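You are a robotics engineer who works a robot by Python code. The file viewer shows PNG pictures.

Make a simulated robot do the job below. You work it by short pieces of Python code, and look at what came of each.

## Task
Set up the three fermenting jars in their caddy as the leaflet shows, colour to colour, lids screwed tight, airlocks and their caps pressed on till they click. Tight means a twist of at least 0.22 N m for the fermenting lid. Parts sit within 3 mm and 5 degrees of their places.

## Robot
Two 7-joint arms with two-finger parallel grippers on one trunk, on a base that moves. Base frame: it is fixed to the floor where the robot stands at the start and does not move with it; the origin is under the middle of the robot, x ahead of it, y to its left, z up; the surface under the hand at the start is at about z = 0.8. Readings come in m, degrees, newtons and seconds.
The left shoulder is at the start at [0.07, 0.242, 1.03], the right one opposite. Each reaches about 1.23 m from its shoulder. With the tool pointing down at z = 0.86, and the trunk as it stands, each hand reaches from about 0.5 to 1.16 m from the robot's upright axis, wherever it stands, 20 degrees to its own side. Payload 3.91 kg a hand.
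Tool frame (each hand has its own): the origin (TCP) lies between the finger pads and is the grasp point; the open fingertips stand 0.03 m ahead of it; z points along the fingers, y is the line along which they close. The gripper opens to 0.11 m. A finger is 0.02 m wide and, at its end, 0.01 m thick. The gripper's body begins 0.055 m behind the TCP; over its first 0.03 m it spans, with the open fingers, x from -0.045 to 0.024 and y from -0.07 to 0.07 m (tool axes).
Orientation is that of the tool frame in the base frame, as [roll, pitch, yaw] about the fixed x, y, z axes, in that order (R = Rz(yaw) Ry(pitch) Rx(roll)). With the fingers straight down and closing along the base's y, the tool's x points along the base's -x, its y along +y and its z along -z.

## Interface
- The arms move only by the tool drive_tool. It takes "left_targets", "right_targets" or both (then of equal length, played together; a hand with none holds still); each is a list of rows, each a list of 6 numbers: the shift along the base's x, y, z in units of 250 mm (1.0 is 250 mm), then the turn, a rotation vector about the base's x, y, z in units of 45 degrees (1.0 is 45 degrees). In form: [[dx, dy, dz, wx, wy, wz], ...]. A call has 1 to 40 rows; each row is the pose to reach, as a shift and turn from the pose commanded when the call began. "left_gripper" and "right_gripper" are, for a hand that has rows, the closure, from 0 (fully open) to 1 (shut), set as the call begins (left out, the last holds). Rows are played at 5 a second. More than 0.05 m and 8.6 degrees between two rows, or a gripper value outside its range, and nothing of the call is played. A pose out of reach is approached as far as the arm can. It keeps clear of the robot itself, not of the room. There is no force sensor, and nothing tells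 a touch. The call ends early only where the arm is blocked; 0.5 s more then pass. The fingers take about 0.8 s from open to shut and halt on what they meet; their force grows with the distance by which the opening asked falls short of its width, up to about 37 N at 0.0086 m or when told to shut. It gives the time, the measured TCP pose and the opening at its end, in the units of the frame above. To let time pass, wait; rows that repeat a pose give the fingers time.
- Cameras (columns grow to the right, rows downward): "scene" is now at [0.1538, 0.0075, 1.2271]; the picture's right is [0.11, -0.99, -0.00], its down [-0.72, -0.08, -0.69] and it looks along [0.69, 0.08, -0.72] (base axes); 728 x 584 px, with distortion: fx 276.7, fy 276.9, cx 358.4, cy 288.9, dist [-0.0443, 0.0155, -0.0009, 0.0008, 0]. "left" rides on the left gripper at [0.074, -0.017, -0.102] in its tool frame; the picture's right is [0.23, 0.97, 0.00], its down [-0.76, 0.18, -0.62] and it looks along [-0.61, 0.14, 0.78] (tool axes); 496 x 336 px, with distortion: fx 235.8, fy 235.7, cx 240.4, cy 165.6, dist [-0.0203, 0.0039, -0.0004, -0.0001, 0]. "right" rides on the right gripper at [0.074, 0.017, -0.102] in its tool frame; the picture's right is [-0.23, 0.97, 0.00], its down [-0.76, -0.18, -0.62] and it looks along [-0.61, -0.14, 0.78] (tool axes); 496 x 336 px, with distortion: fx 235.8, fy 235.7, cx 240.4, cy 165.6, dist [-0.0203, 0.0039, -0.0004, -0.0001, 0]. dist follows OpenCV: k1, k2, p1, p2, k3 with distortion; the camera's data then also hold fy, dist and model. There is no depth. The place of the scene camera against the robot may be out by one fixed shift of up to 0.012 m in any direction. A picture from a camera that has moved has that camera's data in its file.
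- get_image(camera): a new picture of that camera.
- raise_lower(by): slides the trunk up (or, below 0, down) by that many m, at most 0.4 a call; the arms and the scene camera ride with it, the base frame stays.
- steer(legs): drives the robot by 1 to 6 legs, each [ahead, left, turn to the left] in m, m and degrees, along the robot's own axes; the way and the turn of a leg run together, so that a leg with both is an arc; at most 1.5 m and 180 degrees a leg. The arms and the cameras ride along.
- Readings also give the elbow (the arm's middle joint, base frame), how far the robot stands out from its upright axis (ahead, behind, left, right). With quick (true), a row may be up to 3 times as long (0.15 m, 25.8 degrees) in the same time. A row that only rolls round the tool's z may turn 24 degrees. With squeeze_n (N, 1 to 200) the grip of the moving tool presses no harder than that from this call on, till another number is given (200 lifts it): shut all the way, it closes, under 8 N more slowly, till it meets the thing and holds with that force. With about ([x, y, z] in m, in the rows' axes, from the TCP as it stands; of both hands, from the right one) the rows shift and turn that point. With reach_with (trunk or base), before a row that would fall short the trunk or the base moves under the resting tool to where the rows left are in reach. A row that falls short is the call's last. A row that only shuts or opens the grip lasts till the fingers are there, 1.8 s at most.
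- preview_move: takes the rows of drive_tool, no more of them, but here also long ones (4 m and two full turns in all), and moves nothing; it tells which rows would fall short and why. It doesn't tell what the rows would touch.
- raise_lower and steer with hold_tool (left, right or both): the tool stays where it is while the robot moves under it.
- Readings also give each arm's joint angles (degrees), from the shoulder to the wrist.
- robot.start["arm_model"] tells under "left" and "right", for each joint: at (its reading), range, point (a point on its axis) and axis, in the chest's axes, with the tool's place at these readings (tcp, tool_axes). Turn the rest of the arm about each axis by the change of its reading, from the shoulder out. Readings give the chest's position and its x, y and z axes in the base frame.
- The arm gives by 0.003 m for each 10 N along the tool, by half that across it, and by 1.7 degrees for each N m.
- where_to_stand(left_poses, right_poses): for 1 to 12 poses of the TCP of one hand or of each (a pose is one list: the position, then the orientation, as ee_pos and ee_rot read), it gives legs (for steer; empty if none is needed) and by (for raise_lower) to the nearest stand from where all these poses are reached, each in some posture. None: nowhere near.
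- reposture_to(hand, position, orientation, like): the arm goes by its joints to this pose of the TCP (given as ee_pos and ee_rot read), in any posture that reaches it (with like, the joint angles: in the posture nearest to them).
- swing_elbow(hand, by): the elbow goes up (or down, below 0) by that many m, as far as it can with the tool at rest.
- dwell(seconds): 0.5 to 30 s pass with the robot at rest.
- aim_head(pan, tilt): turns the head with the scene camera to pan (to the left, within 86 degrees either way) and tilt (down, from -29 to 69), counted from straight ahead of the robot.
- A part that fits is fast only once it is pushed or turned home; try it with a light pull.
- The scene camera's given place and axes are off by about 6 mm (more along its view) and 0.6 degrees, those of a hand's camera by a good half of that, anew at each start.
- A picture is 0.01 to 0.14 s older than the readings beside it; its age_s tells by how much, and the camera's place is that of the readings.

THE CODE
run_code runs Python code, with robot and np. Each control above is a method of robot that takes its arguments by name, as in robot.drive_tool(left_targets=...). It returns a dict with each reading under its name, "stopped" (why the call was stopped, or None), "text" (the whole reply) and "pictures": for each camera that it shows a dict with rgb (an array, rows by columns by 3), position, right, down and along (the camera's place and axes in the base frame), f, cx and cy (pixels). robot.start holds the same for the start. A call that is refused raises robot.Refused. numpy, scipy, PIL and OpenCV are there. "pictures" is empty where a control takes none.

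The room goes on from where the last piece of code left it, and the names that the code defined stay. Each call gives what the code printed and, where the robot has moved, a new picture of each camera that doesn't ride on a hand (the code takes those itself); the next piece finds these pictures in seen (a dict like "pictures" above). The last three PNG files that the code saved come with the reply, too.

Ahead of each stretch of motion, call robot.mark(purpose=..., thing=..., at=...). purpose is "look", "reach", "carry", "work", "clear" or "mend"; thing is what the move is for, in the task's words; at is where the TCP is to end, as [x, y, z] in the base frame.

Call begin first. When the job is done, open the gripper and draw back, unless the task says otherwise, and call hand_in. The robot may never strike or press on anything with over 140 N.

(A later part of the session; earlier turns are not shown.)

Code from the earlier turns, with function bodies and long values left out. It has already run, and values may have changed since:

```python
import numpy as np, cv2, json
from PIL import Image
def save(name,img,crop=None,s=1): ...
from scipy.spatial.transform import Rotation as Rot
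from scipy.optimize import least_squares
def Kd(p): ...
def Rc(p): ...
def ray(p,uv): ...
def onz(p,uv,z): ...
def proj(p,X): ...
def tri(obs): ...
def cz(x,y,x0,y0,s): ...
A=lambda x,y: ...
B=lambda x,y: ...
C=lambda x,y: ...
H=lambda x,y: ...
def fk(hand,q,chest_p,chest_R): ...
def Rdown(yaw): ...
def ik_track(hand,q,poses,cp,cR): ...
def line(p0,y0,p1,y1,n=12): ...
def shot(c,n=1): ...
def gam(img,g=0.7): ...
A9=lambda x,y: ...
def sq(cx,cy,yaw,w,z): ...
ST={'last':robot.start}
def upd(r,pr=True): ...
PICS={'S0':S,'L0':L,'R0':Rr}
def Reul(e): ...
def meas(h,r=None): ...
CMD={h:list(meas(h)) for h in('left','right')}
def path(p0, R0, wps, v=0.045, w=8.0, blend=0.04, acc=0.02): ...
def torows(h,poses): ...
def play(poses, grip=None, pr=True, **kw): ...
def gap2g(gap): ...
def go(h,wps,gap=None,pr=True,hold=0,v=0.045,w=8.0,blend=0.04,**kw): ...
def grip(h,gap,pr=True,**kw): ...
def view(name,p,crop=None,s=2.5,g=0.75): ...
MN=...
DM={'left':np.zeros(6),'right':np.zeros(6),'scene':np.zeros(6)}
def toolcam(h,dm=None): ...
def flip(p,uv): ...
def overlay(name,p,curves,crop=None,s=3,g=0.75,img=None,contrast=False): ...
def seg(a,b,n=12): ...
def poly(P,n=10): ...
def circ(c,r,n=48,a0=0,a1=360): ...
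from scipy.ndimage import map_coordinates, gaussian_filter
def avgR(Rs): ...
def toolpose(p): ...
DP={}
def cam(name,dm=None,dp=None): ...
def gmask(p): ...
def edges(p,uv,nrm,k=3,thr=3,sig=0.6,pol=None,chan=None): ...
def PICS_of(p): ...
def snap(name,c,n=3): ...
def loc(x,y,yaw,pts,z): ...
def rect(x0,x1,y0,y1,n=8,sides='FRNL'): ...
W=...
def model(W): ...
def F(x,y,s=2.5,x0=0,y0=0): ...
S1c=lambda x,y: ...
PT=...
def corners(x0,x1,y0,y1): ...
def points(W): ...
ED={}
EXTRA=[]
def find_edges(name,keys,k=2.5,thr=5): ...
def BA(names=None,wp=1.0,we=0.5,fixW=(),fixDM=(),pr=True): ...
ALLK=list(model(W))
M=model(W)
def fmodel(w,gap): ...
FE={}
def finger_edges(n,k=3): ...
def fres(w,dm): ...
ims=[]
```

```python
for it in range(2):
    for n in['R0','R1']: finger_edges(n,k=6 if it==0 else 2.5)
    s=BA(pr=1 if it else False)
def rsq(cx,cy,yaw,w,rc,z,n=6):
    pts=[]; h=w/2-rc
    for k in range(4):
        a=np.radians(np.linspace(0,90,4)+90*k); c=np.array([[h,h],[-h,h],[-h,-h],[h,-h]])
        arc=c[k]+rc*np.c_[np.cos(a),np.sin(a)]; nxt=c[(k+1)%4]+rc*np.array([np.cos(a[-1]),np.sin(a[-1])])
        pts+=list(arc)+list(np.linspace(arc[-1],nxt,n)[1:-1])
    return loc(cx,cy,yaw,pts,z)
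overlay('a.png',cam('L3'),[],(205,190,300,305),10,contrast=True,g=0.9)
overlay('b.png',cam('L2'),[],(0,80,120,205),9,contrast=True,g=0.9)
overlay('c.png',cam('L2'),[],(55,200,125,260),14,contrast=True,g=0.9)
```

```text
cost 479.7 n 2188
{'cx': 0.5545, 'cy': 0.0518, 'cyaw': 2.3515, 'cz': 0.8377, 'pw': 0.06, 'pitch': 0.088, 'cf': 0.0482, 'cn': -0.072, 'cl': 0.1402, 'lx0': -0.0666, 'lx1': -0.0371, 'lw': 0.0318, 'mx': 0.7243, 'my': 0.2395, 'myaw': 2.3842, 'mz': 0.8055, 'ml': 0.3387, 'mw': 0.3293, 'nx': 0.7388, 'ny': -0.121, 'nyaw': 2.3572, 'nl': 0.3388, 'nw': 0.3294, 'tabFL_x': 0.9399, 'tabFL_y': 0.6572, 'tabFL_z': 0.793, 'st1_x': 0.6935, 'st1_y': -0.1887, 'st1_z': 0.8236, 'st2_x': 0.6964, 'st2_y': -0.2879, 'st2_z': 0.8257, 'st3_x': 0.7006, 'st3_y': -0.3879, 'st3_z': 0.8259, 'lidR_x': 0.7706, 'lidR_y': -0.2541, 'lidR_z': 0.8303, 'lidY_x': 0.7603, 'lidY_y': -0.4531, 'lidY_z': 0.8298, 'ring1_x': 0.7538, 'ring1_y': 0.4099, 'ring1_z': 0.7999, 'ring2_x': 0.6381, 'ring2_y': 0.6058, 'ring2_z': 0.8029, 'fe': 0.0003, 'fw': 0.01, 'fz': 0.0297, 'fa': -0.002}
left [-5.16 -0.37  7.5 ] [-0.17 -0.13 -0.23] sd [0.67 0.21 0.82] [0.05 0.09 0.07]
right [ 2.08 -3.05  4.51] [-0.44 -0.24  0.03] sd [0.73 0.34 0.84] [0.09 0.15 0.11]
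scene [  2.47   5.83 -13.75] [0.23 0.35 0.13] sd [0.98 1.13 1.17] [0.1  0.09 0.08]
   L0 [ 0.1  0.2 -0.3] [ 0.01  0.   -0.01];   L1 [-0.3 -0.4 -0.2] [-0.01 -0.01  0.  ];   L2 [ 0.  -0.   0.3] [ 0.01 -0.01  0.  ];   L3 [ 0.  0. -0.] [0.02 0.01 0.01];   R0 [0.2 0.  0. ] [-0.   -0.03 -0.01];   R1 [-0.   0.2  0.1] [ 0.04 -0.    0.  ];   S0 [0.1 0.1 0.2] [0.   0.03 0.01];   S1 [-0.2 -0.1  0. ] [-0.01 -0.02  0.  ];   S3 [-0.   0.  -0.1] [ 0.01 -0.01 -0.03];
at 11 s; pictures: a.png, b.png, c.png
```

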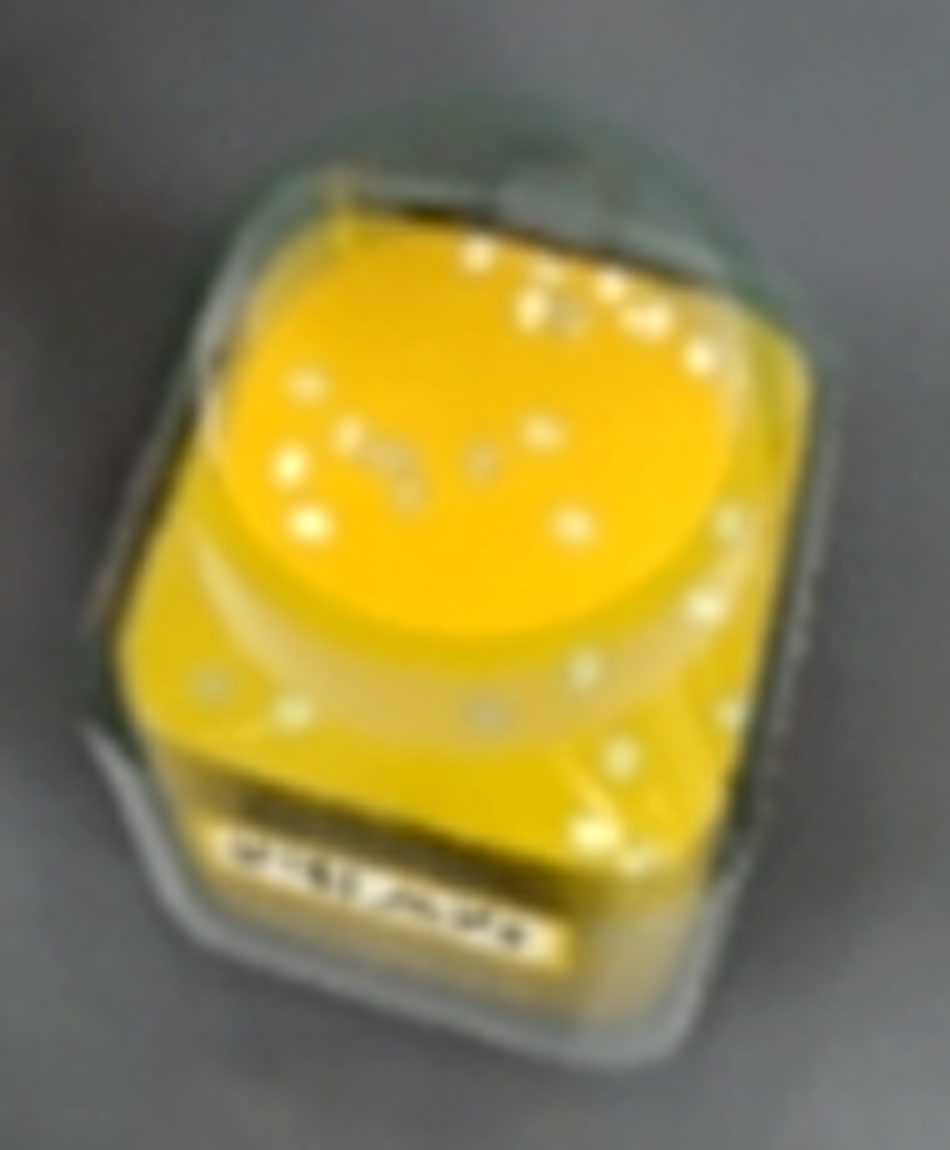

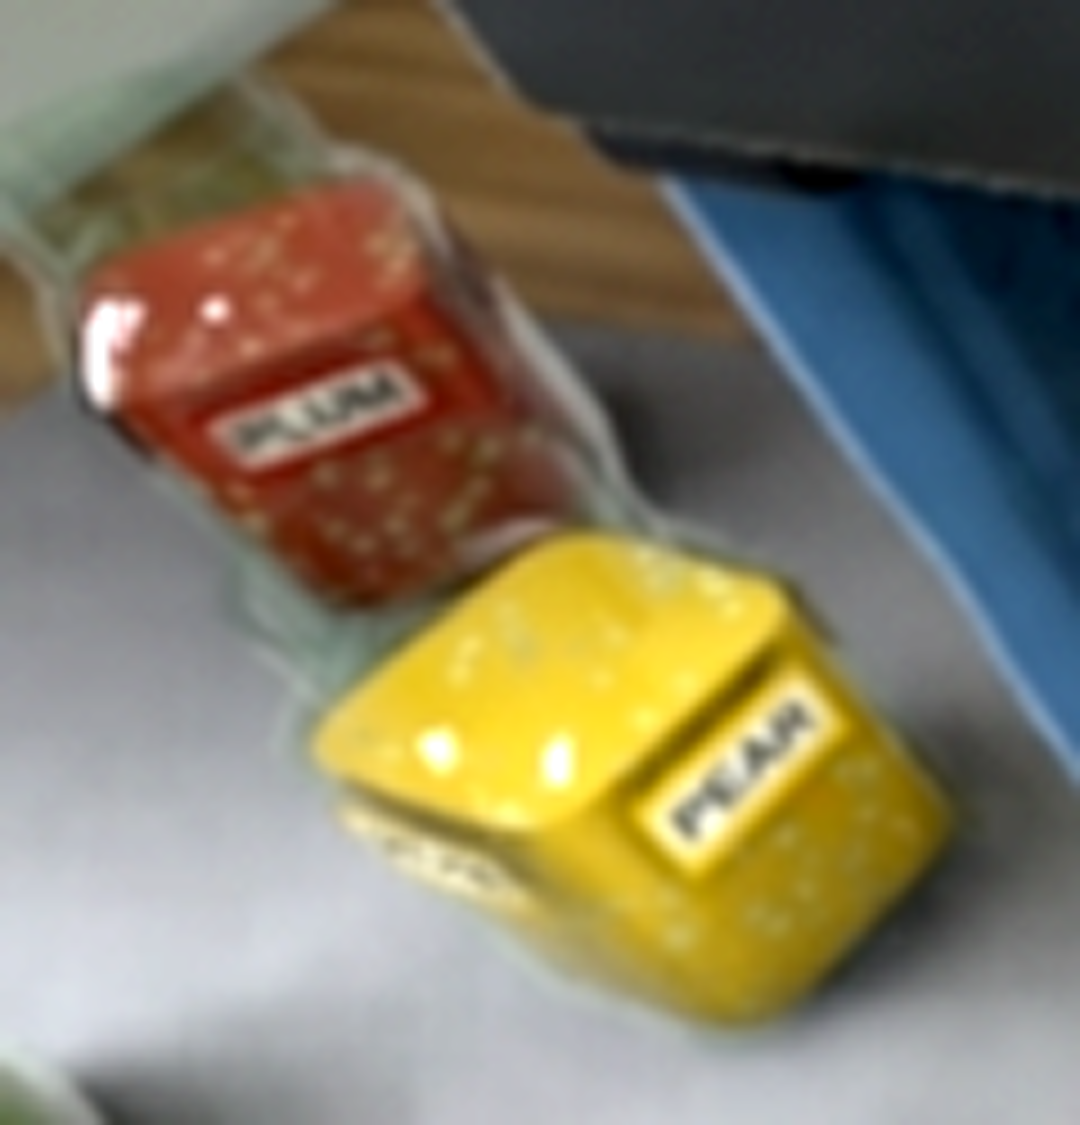

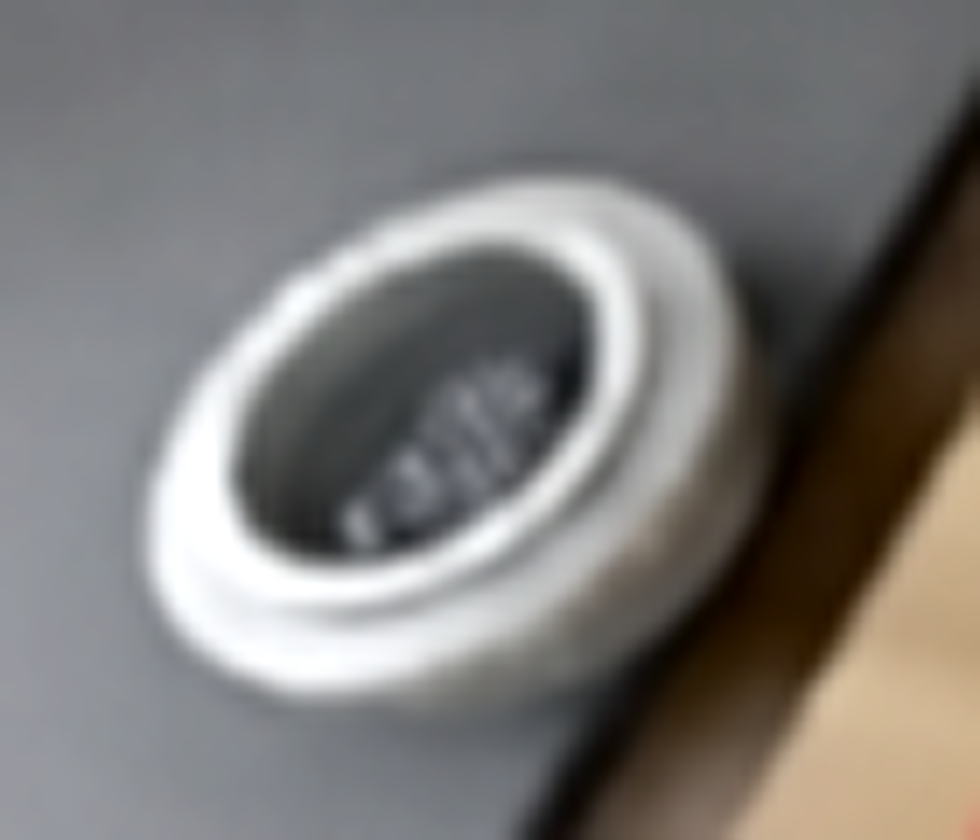

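```python
def dcurve(uvc,pts):
    a=uvc[:-1];b=uvc[1:];d=b-a; out=[]
    for q in np.array(pts,float).reshape(-1,2):
        t=np.clip(((q-a)*d).sum(1)/np.maximum((d*d).sum(1),1e-12),0,1); e=q-(a+d*t[:,None]); i=np.argmin((e*e).sum(1))
        out.append(np.linalg.norm(e[i])*np.sign(d[i,0]*e[i,1]-d[i,1]*e[i,0]))
    return np.array(out)
def fitc(P,curves,obs,fix=(),prior=None,pr=True):
    ks=[k for k in P if k not in fix]; cams={n:(cam(n) if isinstance(n,str) else n) for n in set(o[0] for o in obs)}
    def f(x):
        p=dict(P);p.update(zip(ks,x)); Cv=curves(p)
        r=[dcurve(proj(cams[n],Cv[c]),pts) if np.ndim(Cv[c])==2 else proj(cams[n],Cv[c])-np.array(pts) for n,c,pts in obs]
        if prior: r.append([(p[k]-m)/s for k,(m,s) in prior.items()])
        return np.concatenate(r)
    s=least_squares(f,[P[k] for k in ks],x_scale='jac',loss='soft_l1'); P=dict(P);P.update(zip(ks,[float(v) for v in s.x]))
    if pr:
        sd=np.sqrt(np.diag(np.linalg.pinv(s.jac.T@s.jac)))*max(.3,np.sqrt(np.mean(s.fun**2)))
        print(' '.join('%s=%.4f(%.4f)'%(k,P[k],d) for k,d in zip(ks,sd)),'rms %.2f'%np.sqrt(np.mean(s.fun**2)))
    return P
def FF(pts,x0,y0,s): return [F(x,y,s,x0,y0) for x,y in pts]
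def SS(pts,x0,y0,s): return [cz(x,y,x0,y0,s) for x,y in pts]
def jarc(p):
    return {'top':rsq(p['x'],p['y'],p['yaw'],p['w'],p['rc'],p['z1']),'bot':rsq(p['x'],p['y'],p['yaw'],p['wo'],p['rc']+.003,0.807),
      'ni':circ((p['x'],p['y'],p['zn']),p['ri']),'no':circ((p['x'],p['y'],p['zn']),p['ro']),'nb':circ((p['x'],p['y'],p['zb']),p['ro'])}
obs=[('L3','top',FF([(812,400),(780,600),(725,820),(135,600),(180,500),(200,762),(400,815),(590,865),(360,210),(520,240),(680,285)],205,190,10)),
('L3','ni',FF([(225,480),(300,580),(470,637),(640,580),(730,440)],205,190,10)),('L3','no',FF([(300,170),(490,90),(700,190),(780,290)],205,190,10)),
('L3','nb',FF([(200,580),(300,695),(480,755),(650,700),(750,560)],205,190,10)),('L3','bot',FF([(250,965),(450,1030),(600,1065)],205,190,10)),
('L2','top',FF([(380,672),(500,575),(640,545),(750,575),(700,698),(600,785),(370,790),(480,822),(312,748)],0,80,9)),('L2','no',FF([(228,595)],0,80,9)),
('S0','top',SS([(690,425),(800,378),(880,388),(890,465),(740,518),(655,487)],150,200,9))]
JY=fitc(dict(x=.587,y=.317,yaw=-4,w=.048,rc=.006,z1=.862,wo=.056,zn=.89,ri=.018,ro=.022,zb=.88),jarc,obs)
overlay('a.png',cam('L3'),list(jarc(JY).values()),(205,190,300,305),8,contrast=True,g=0.9)
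overlay('b.png',cam('L2'),list(jarc(JY).values()),(0,110,120,205),8,contrast=True,g=0.9)
overlay('c.png',cam('S0'),list(jarc(JY).values()),(205,220,275,290),12,contrast=True,g=0.9)
```

```text
x=0.5877(0.0002) y=0.3186(0.0002) yaw=-5.3408(0.5645) w=0.0521(0.0003) rc=0.0086(0.0009) z1=0.8636(0.0004) wo=0.0584(0.0006) zn=0.8918(0.0007) ri=0.0207(0.0003) ro=0.0244(0.0003) zb=0.8768(0.0017) rms 0.49
at 11 s; pictures: a.png, b.png, c.png
```

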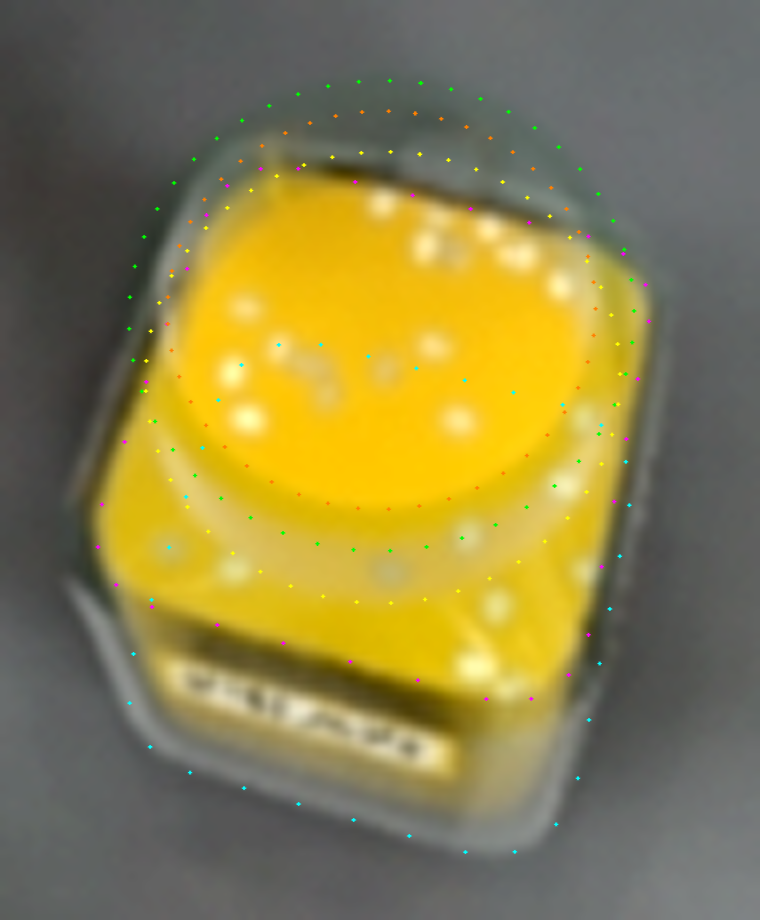

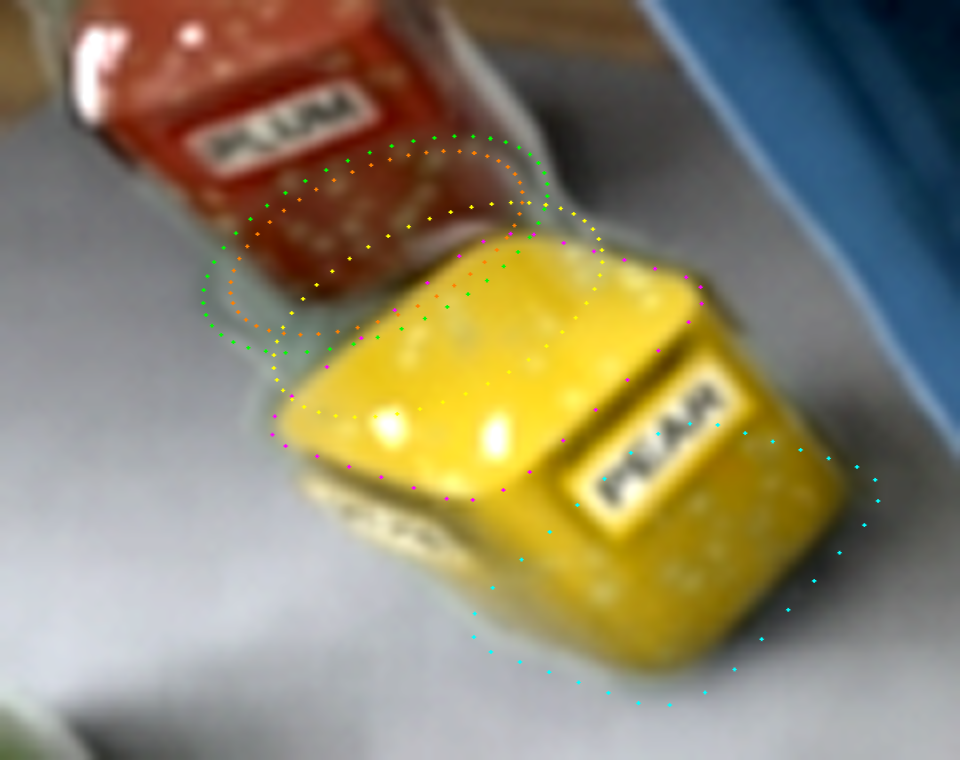

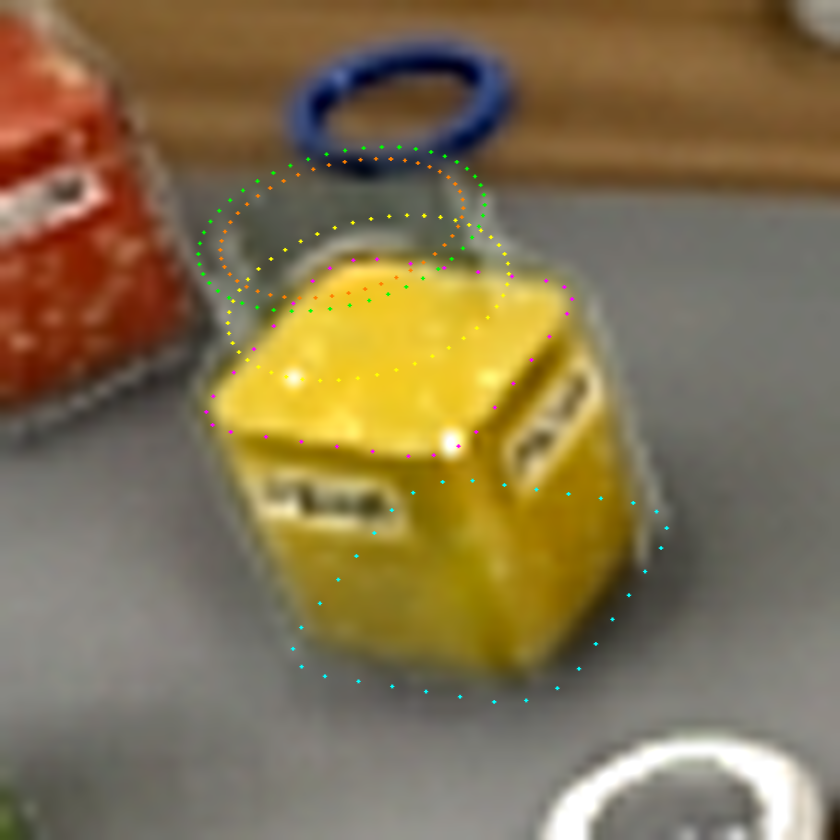

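```python
Pn=points(W); c=cam('L2')
for key,uv in (('p2FR',F(1008,280,4,90,160)),('p1FL',F(555,205,4,90,160))):
    X=Pn[key]; zs=np.linspace(.79,.83,81); d=[np.linalg.norm(proj(c,[X[0],X[1],z])-uv) for z in zs]; print(key,zs[np.argmin(d)],min(d))
c=cam('L3'); X=Pn['p0FR']; uv=F(1170,755); d=[np.linalg.norm(proj(c,[X[0],X[1],z])-uv) for z in zs]; print(zs[np.argmin(d)],min(d))
c=cam('L3'); X=Pn['cFL']; uv=F(932,690); d=[np.linalg.norm(proj(c,[X[0],X[1],z])-uv) for z in zs]; print('caddy foot',zs[np.argmin(d)],min(d))
for n,cm in(('L2',((0.51,0.03,1.0),Rdown(180))),('L3',((0.580,0.317,0.965),Rdown(176)))):
    t,R=cam(n)['tool']; print(n,(t-cm[0])*1e3,np.degrees(Rot.from_matrix(R@cm[1].T).as_rotvec()))
def recmd(h,dp,dr=(0,0,0)):
    CMD[h]=[CMD[h][0]+np.array(dp)*1e-3,Rot.from_rotvec(np.radians(dr)).as_matrix()@CMD[h][1]]
```

```text
p2FR 0.8135 0.3256760747701988
p1FL 0.813 0.7197993616608217
0.8119999999999999 0.6077155253626536
caddy foot 0.801 1.9548852102890593
L2 [-1.346  -0.3358  1.9144] [ 0.1467  0.1634 -0.082 ]
L3 [-1.0859 -0.9458  2.3838] [-0.0564 -0.1829  0.0152]
at 11 s; pictures: none, as the robot has not moved
```

```python
recmd('left',(-1.2,-0.7,2.2))
robot.mark(purpose='reach',thing='yellow jar',at=[0.5877,0.3186,0.869])
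r=go('left',[((0.5877,0.3186,0.93),Rdown(174.7)),((0.5877,0.3186,0.869),None,0.03)])
L4=snap('L4','left',3)
r=grip('left',0)
L5=snap('L5','left',4)
def tp(n):
    t,R=cam(n)['tool']; return t,Rot.from_matrix(R).as_euler('xyz',degrees=True)
print(tp('L4'),tp('L5'))
overlay('a.png',cam('L4'),list(jarc(JY).values()),(130,90,380,290),4.5)
overlay('b.png',cam('L5'),list(jarc(JY).values()),(130,90,380,290),4.5)
```

```text
left n 5 t 12.0 pos [0.587  0.3184 0.8685] err mm [-0.7 -0.2 -0.5] deg [-0.13 -0.29 -0.1 ] gap 0.0849 
   q [85.3, 78.3, -93.8, 103.5, -93.1, 81.5, -159.8] elb [0.1198, 0.4969, 1.1357] out [0.752, 0.27, 0.845, 0.815]
NOTE ["left joints allow a turn about the tool's z of: [10.0, -330.0]"]
left n 1 t 13.1 pos [0.587  0.3183 0.869 ] err mm [-0.7 -0.3  0. ] deg [-0.31 -0.07 -0.2 ] gap 0.0578 
   q [85.3, 78.3, -93.7, 103.4, -92.9, 81.6, -159.9] elb [0.1198, 0.4969, 1.1357] out [0.752, 0.27, 0.845, 0.815]
NOTE ["left joints allow a turn about the tool's z of: [10.0, -330.0]"]
(array([0.587 , 0.3184, 0.8695]), array([-179.8902,    0.2142,  174.6356])) (array([0.5867, 0.3183, 0.869 ]), array([-179.6774,    0.0706,  174.5522]))
at 13 s; pictures: scene, a.png, b.png
```

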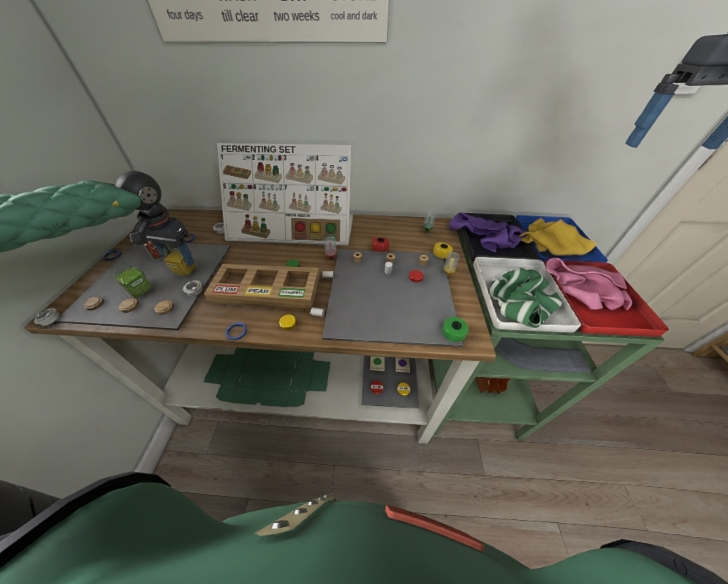

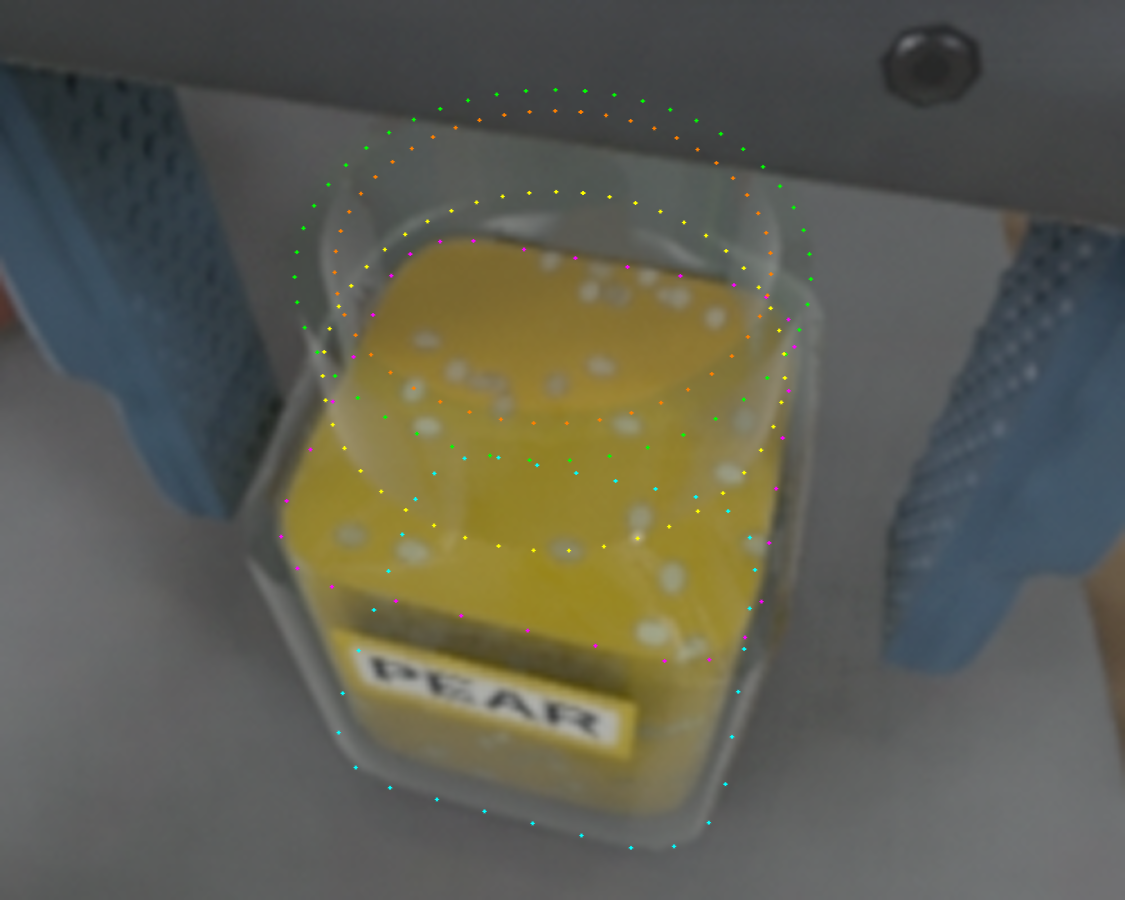

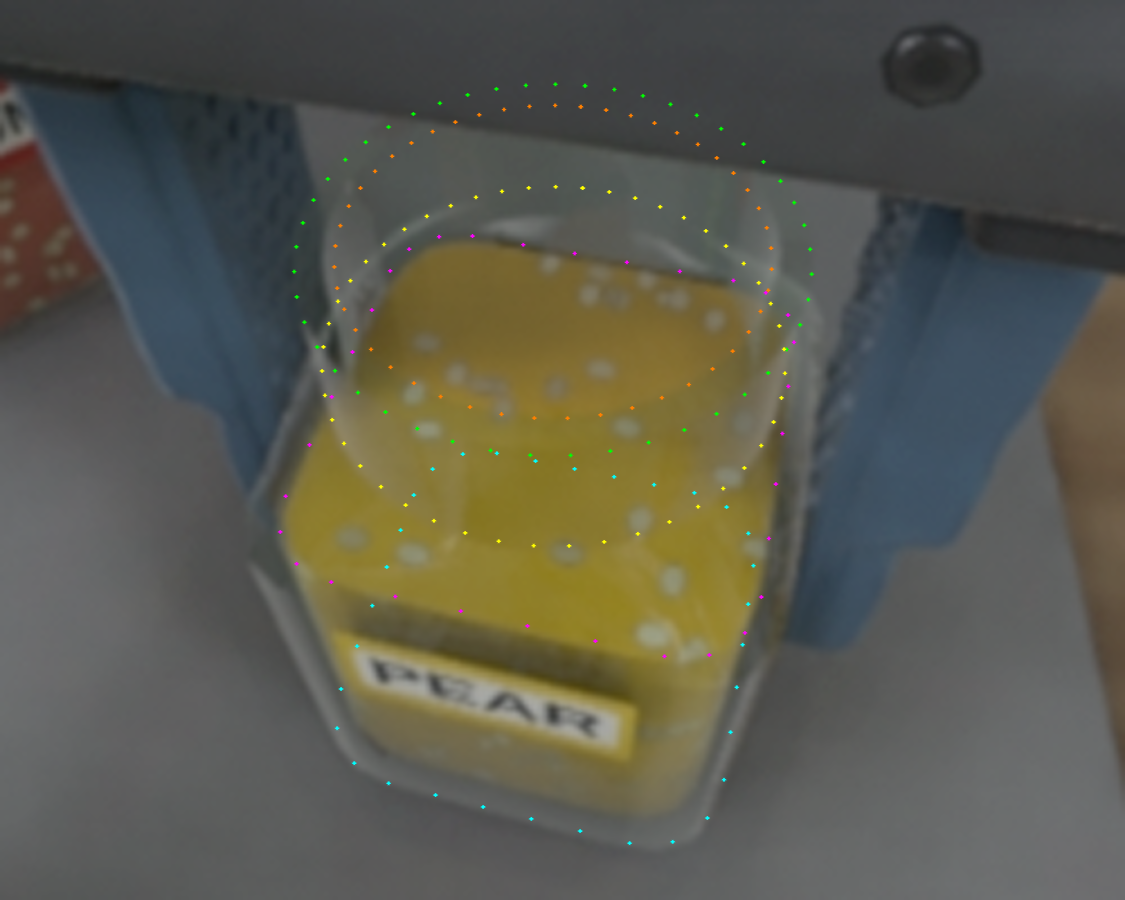

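```python
def pocket(i): return loc(W['cx'],W['cy'],W['cyaw'],[(0,(1-i)*W['pitch'])],0)[0][:2]
px,py=pocket(1)
robot.mark(purpose='carry',thing='yellow jar',at=[px,py,0.877])
r=go('left',[((0.5877,0.3186,0.935),None),((px+.0005,py,0.935),Rdown(180+W['cyaw'])),((px+.0005,py,0.908),None)])
L6=snap('L6','left',4)
def localize(n,keys=None,ks=(4,2.5,1.5),pr=True):
    # pose of picture n from the known world edges (world fixed)
    for k in ks:
        find_edges(n,keys or ALLK,k=k); M=model(W)
        X=np.vstack([M[a][i] for a,i,e,nn in ED[n]]); E=np.vstack([e for a,i,e,nn in ED[n]]); N=np.vstack([nn for a,i,e,nn in ED[n]])
        def f(d):
            x=((proj(cam(n,dp=d),X)-E)*N).sum(1)/0.5
            return np.r_[np.sign(x)*np.sqrt(2.25*np.log1p(x*x/2.25)),d/np.r_[[.0007]*3,[.0015]*3]]
        s=least_squares(f,DP.get(n,np.zeros(6)),x_scale='jac'); DP[n]=s.x
    if pr: print(n,'edges',len(X),'rms',round(np.sqrt(np.mean(s.fun**2))*.5,2),'dp',np.round(s.x[:3]*1e3,2),np.round(np.degrees(s.x[3:]),2),'tool',tp(n))
CK=[k for k in ALLK if k[0] in 'pc']
localize('L6',[k for k in CK if not k.startswith('p1')]+['mR','nL'])
overlay('a.png',cam('L6'),list(model(W).values()),(60,90,440,336),3.3)
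```

```text
left n 10 t 16.3 pos [0.5549 0.0513 0.9078] err mm [-0.1 -0.5 -0.2] deg [ 0.01 -0.3   0.15] gap 0.0578 
   q [87.3, 64.3, -92.3, 120.5, -94.0, 86.1, -121.0] elb [0.241, 0.4463, 1.1338] out [0.752, 0.27, 0.797, 0.817]
NOTE ["left joints allow a turn about the tool's z of: [50.0, -290.0]"]
L6 edges 101 rms 0.28 dp [ 0.58  0.42 -1.24] [0.05 0.06 0.04] tool (array([0.5554, 0.0515, 0.907 ]), array([ 179.959 ,    0.1834, -177.4691]))
at 16 s; pictures: scene, a.png
```

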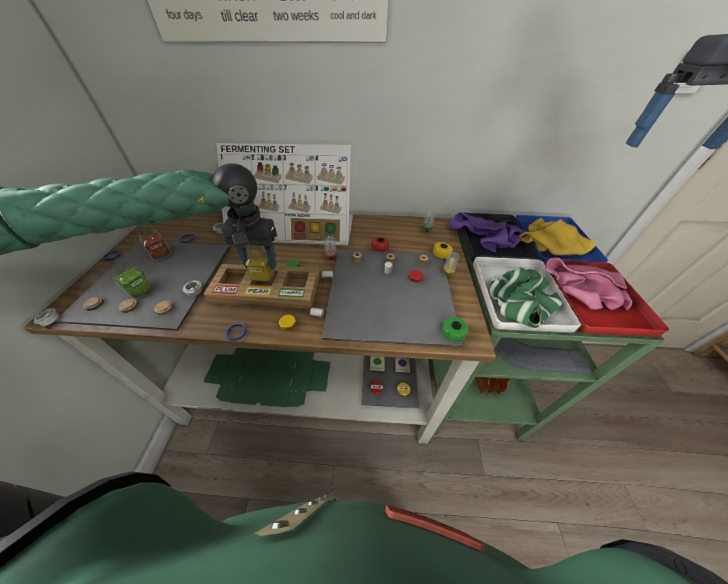

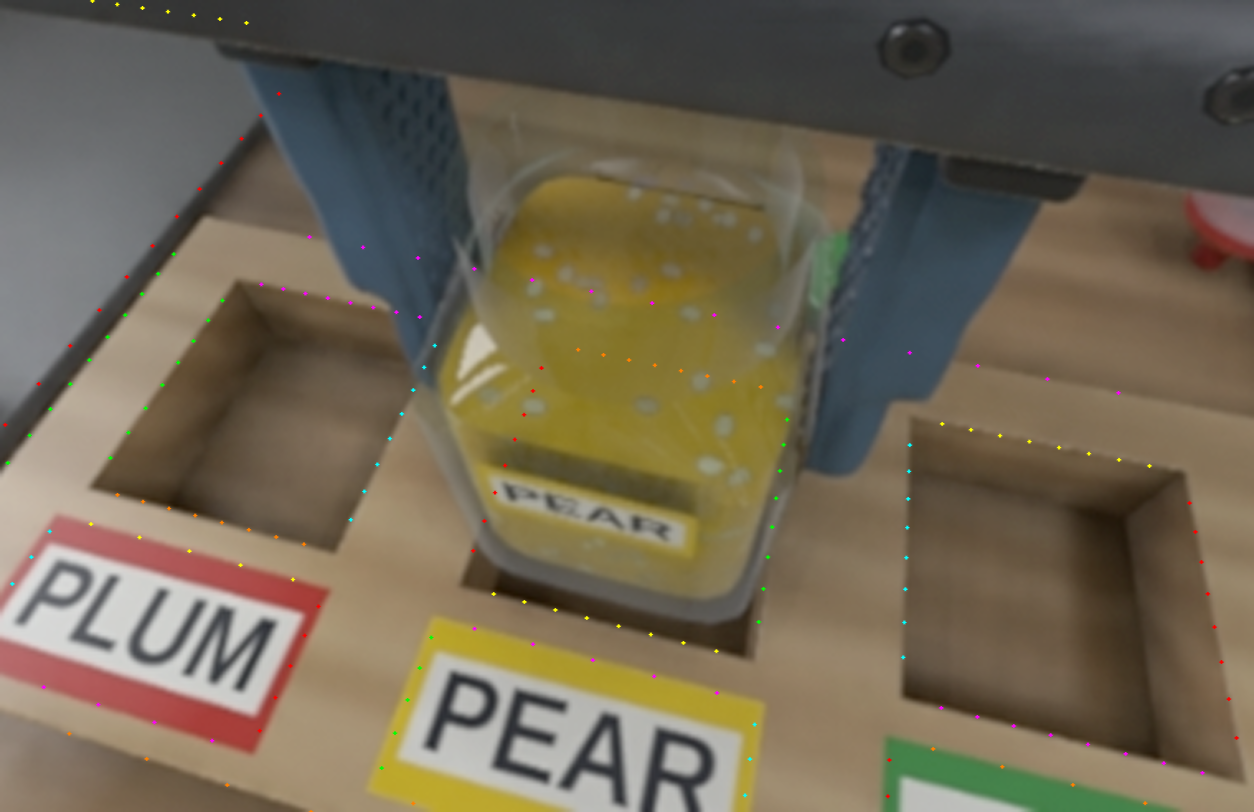

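```python
def autoobs(n,key,X,k=2.5,thr=4,chan=None,center=None,c=None,nomask=False):
    c=c or cam(n); uv=proj(c,X); tg=np.gradient(uv,axis=0); tg/=np.maximum(np.linalg.norm(tg,axis=1,keepdims=True),1e-9); nn=np.c_[-tg[:,1],tg[:,0]]
    ctr=uv.mean(0) if center is None else proj(c,center); nn*=np.sign(((ctr-uv)*nn).sum(1))[:,None]   # inward
    if nomask:
        c=dict(c); c.pop('name'); c['mask']=np.zeros(c['rgb'].shape[:2],bool)
    e,ok=edges(c,uv,nn,k,thr,chan=chan); return (n,key,e[ok])
def showobs(name,n,obs,curves,crop,s=6,c=None,**kw):
    p=c or cam(n); im=overlay(None,p,curves,crop,s,**kw)
    for o in obs:
        if o[0]==n:
            for a in (flip(p,np.array(o[2]).reshape(-1,2))-[max(int(crop[0]),0),max(int(crop[1]),0)]+.5)*s-.5: cv2.drawMarker(im,(int(a[0]),int(a[1])),(255,0,0),cv2.MARKER_CROSS,6)
    if name: Image.fromarray(im).save(name)
    return im
localize('L4',['mF','mR','mL']); 
for it in range(2):
    ob=[autoobs(n,'top',jarc(JY)['top'],2.5,3,[.5,.5,-.7],nomask=True) for n in('L2','L3','L4')]
    JY=fitc(JY,jarc,ob,fix=('wo','zn','ri','ro','zb'))
t4,R4=cam('L4')['tool']; print('jar-tool at grasp',(np.array([JY['x'],JY['y'],JY['z1']])-t4)*1e3)
t6,R6=cam('L6')['tool']; J6=dict(JY,x=t6[0],y=t6[1],yaw=2.5,z1=JY['z1']+t6[2]-t4[2])
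for it in range(2):
    o6=[autoobs('L6','top',jarc(J6)['top'],2.5,3,[.5,.5,-.7],nomask=True)]
    J6=fitc(J6,jarc,o6,fix=('wo','zn','ri','ro','zb','w','rc'),prior={'z1':(JY['z1']+t6[2]-t4[2],.0003)})
print('pocket',px,py,'tool',t6)
a=showobs(None,'L4',ob,[jarc(JY)['top']],(175,120,325,280),5); b=showobs(None,'L6',o6,[jarc(J6)['top']],(175,120,325,280),5)
Image.fromarray(np.hstack([a,b])).save('a.png')
```

```text
L4 edges 7 rms 0.2 dp [-0.    0.08 -0.69] [-0.03  0.01 -0.  ] tool (array([0.587 , 0.3185, 0.8688]), array([-179.863 ,    0.2104,  174.6323]))
x=0.5874(0.0001) y=0.3188(0.0001) yaw=-6.3557(0.2478) w=0.0520(0.0001) rc=0.0097(0.0003) z1=0.8635(0.0001) rms 0.41
x=0.5874(0.0001) y=0.3188(0.0001) yaw=-6.5292(0.2457) w=0.0520(0.0001) rc=0.0102(0.0002) z1=0.8635(0.0001) rms 0.37
jar-tool at grasp [ 0.4572  0.2902 -5.3678]
x=0.5555(0.0002) y=0.0517(0.0002) yaw=1.4607(0.6225) z1=0.9016(0.0002) rms 0.86
x=0.5555(0.0002) y=0.0515(0.0002) yaw=1.1105(0.5142) z1=0.9017(0.0002) rms 0.73
pocket 0.5544979147306538 0.051754379760518034 tool [0.5554 0.0515 0.907 ]
at 16 s; pictures: a.png
```

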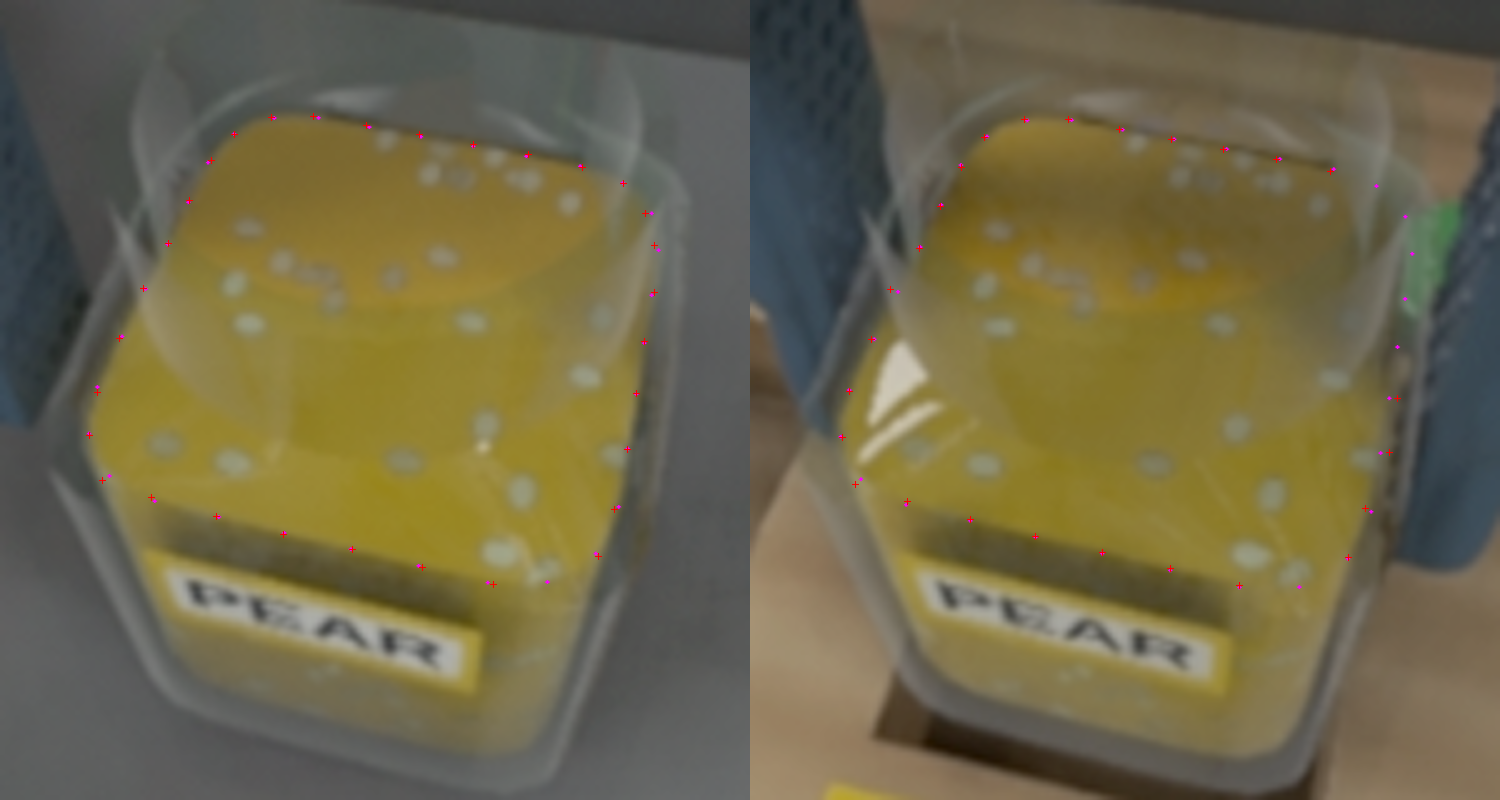

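```python
def rel(h,d=(0,0,0),yaw=0,v=None,base=None):
    p,R=base or CMD[h]; w=(p+np.array(d,float),Rot.from_euler('z',yaw,degrees=True).as_matrix()@R)
    return w+(v,) if v else w
def err(h): return (meas(h)[0]-CMD[h][0])*1e3
r=go('left',[rel('left',(-.001,.0002,-.003),.6,.008),rel('left',(-.001,.0002,-.0125),.6,.008)])
if err('left')[2]<1.8:
    p=CMD['left'][0].copy(); p[2]=0.8762
    r=go('left',[(p,None,.012)])
L7=snap('L7','left',3); localize('L7',[k for k in CK if not k.startswith('p1')]+['mR','nL'])
overlay('a.png',cam('L7'),list(model(W).values()),(60,90,440,336),3.3)
```

```text
left n 2 t 17.1 pos [0.5538 0.0525 0.8952] err mm [-0.2  0.5 -0.3] deg [ 0.11 -0.19  0.05] gap 0.0578 
   q [86.4, 64.3, -92.6, 120.5, -95.0, 85.4, -120.5] elb [0.2401, 0.4458, 1.1297] out [0.753, 0.27, 0.797, 0.817]
NOTE ["left joints allow a turn about the tool's z of: [50.0, -290.0]"]
left n 2 t 17.9 pos [0.5535 0.052  0.8753] err mm [-0.5  0.  -0.9] deg [ 0.01 -0.2   0.05] gap 0.0578 
   q [84.9, 64.2, -93.1, 120.2, -96.4, 84.1, -120.5] elb [0.2399, 0.4483, 1.1218] out [0.753, 0.27, 0.797, 0.817]
NOTE ["left joints allow a turn about the tool's z of: [50.0, -290.0]"]
L7 edges 79 rms 0.37 dp [ 1.04 -0.46 -0.28] [ 0.09 -0.    0.04] tool (array([0.5545, 0.052 , 0.8756]), array([ 179.848 ,    0.1813, -176.9852]))
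at 18 s; pictures: scene, a.png
```

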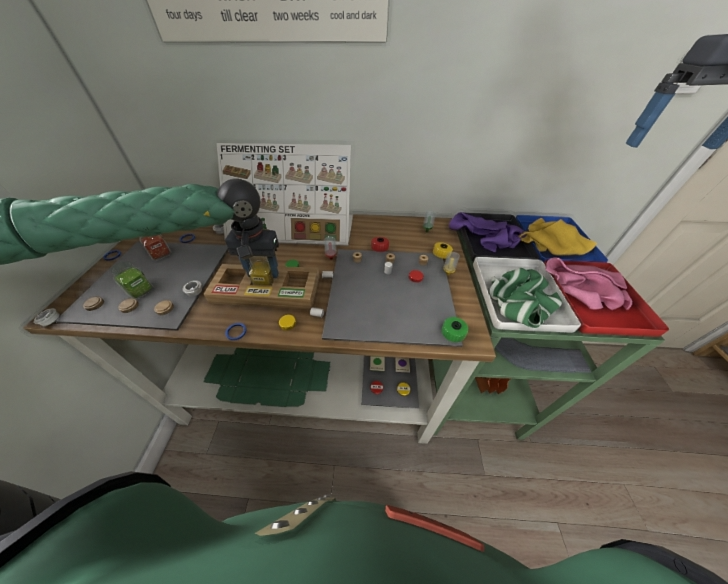

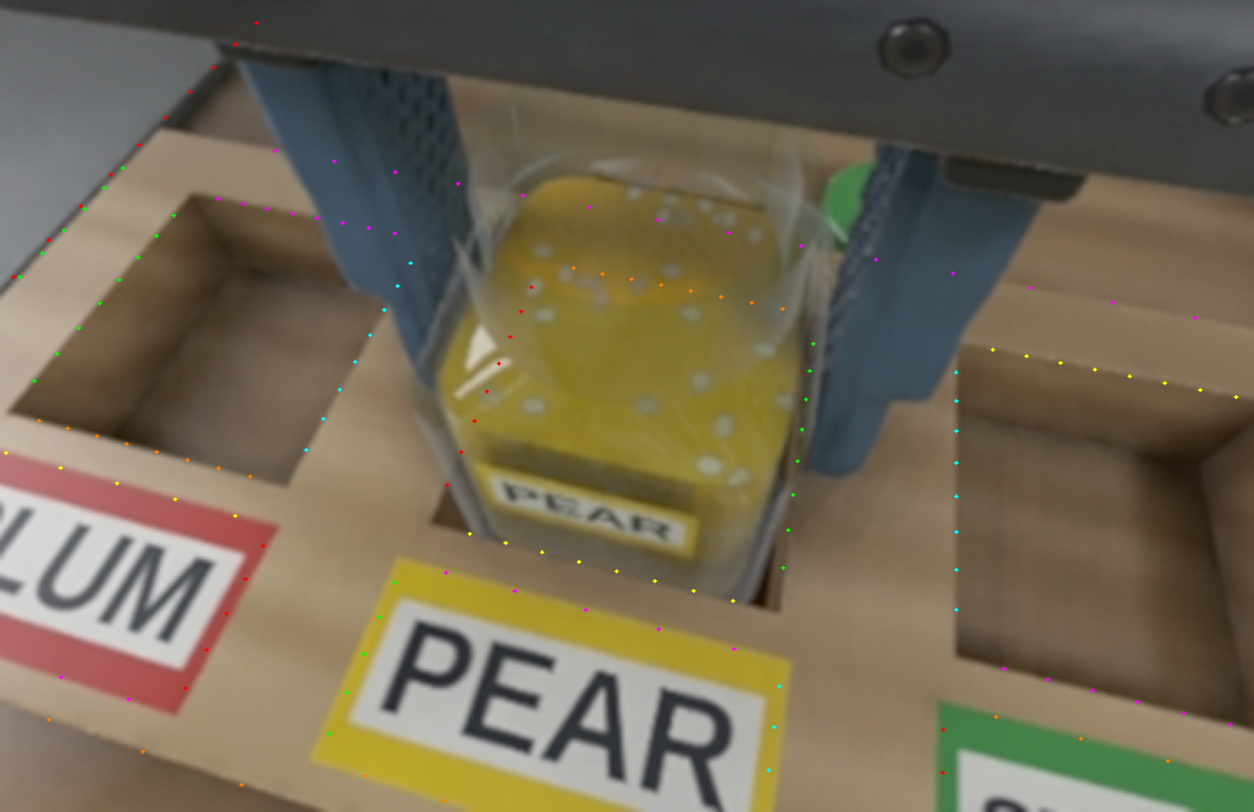

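```python
Pn=points(W)
for n,key,uv in (('L7','p2FR',F(1200,465,3.3,60,90)),('L7','p0FL',F(232,270,3.3,60,90)),('L6','p2FR',F(1125,517,3.3,60,90)),('L6','p0FL',F(265,340,3.3,60,90))):
    c=cam(n);X=Pn[key]; d=[np.linalg.norm(proj(c,[X[0],X[1],z])-uv) for z in zs]; print(key,zs[np.argmin(d)],min(d))
```

```text
p2FR 0.8109999999999999 0.3338101137569382
p0FL 0.81 2.354570535443935
p2FR 0.8109999999999999 0.2280104045417603
p0FL 0.8109999999999999 3.155451812463125
at 18 s; pictures: none, as the robot has not moved
```

```python
r=go('left',[rel('left',(0,0,-.0022))])
def fitjar(J,names,chan,fix=('wo','zn','ri','ro','zb','w','rc','z1'),ks=(3,2,1.5),prior=None):
    for k in ks:
        ob=[autoobs(n,'top',jarc(J)['top'],k,3,chan) for n in names]; ob=[o for o in ob if len(o[2])]
        J=fitc(J,jarc,ob,fix=fix,prior=prior,pr=k==ks[-1])
    return J,ob
JR,obr=fitjar(dict(JY,x=.657,y=.445,yaw=50),['L0','L1','L2','S0','S3'],[.8,-.2,-.2])
JG,obg=fitjar(dict(JY,x=.503,y=.404,yaw=63),['S0','S1','S3'],[.3,.8,-.4])
def around(n,X,r):
    c=cam(n); u=flip(c,proj(c,X)); return (max(int(u[0]-r),0),max(int(u[1]-r),0),max(int(u[0]-r),0)+2*r,max(int(u[1]-r),0)+2*r)
def tile(name,ims,nc=3):
    h=max(i.shape[0] for i in ims);w=max(i.shape[1] for i in ims); nr=-(-len(ims)//nc); o=np.zeros((nr*h,min(nc,len(ims))*w,3),np.uint8)
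    for k,i in enumerate(ims): o[k//nc*h:k//nc*h+i.shape[0],k%nc*w:k%nc*w+i.shape[1]]=i
    Image.fromarray(o).save(name)
tile('a.png',[showobs(None,n,ob,[jarc(J)['top']],around(n,[J['x'],J['y'],.85],32),7) for n,J,ob in[('L0',JR,obr),('L2',JR,obr),('S0',JR,obr),('S0',JG,obg),('S1',JG,obg),('S3',JG,obg)]])
```

```text
left n 1 t 18.4 pos [0.5548 0.0518 0.8738] err mm [ 0.8 -0.2 -0.2] deg [ 0.11 -0.19  0.05] gap 0.0578 
   q [84.8, 64.0, -93.2, 120.0, -96.6, 84.0, -120.5] elb [0.2392, 0.4468, 1.1227] out [0.753, 0.27, 0.796, 0.817]
NOTE ["left joints allow a turn about the tool's z of: [50.0, -290.0]"]
x=0.6568(0.0001) y=0.4440(0.0002) yaw=51.1774(0.5989) rms 0.47
x=0.4966(0.0001) y=0.4018(0.0002) yaw=65.4507(0.6521) rms 0.33
at 18 s; pictures: scene, a.png
```

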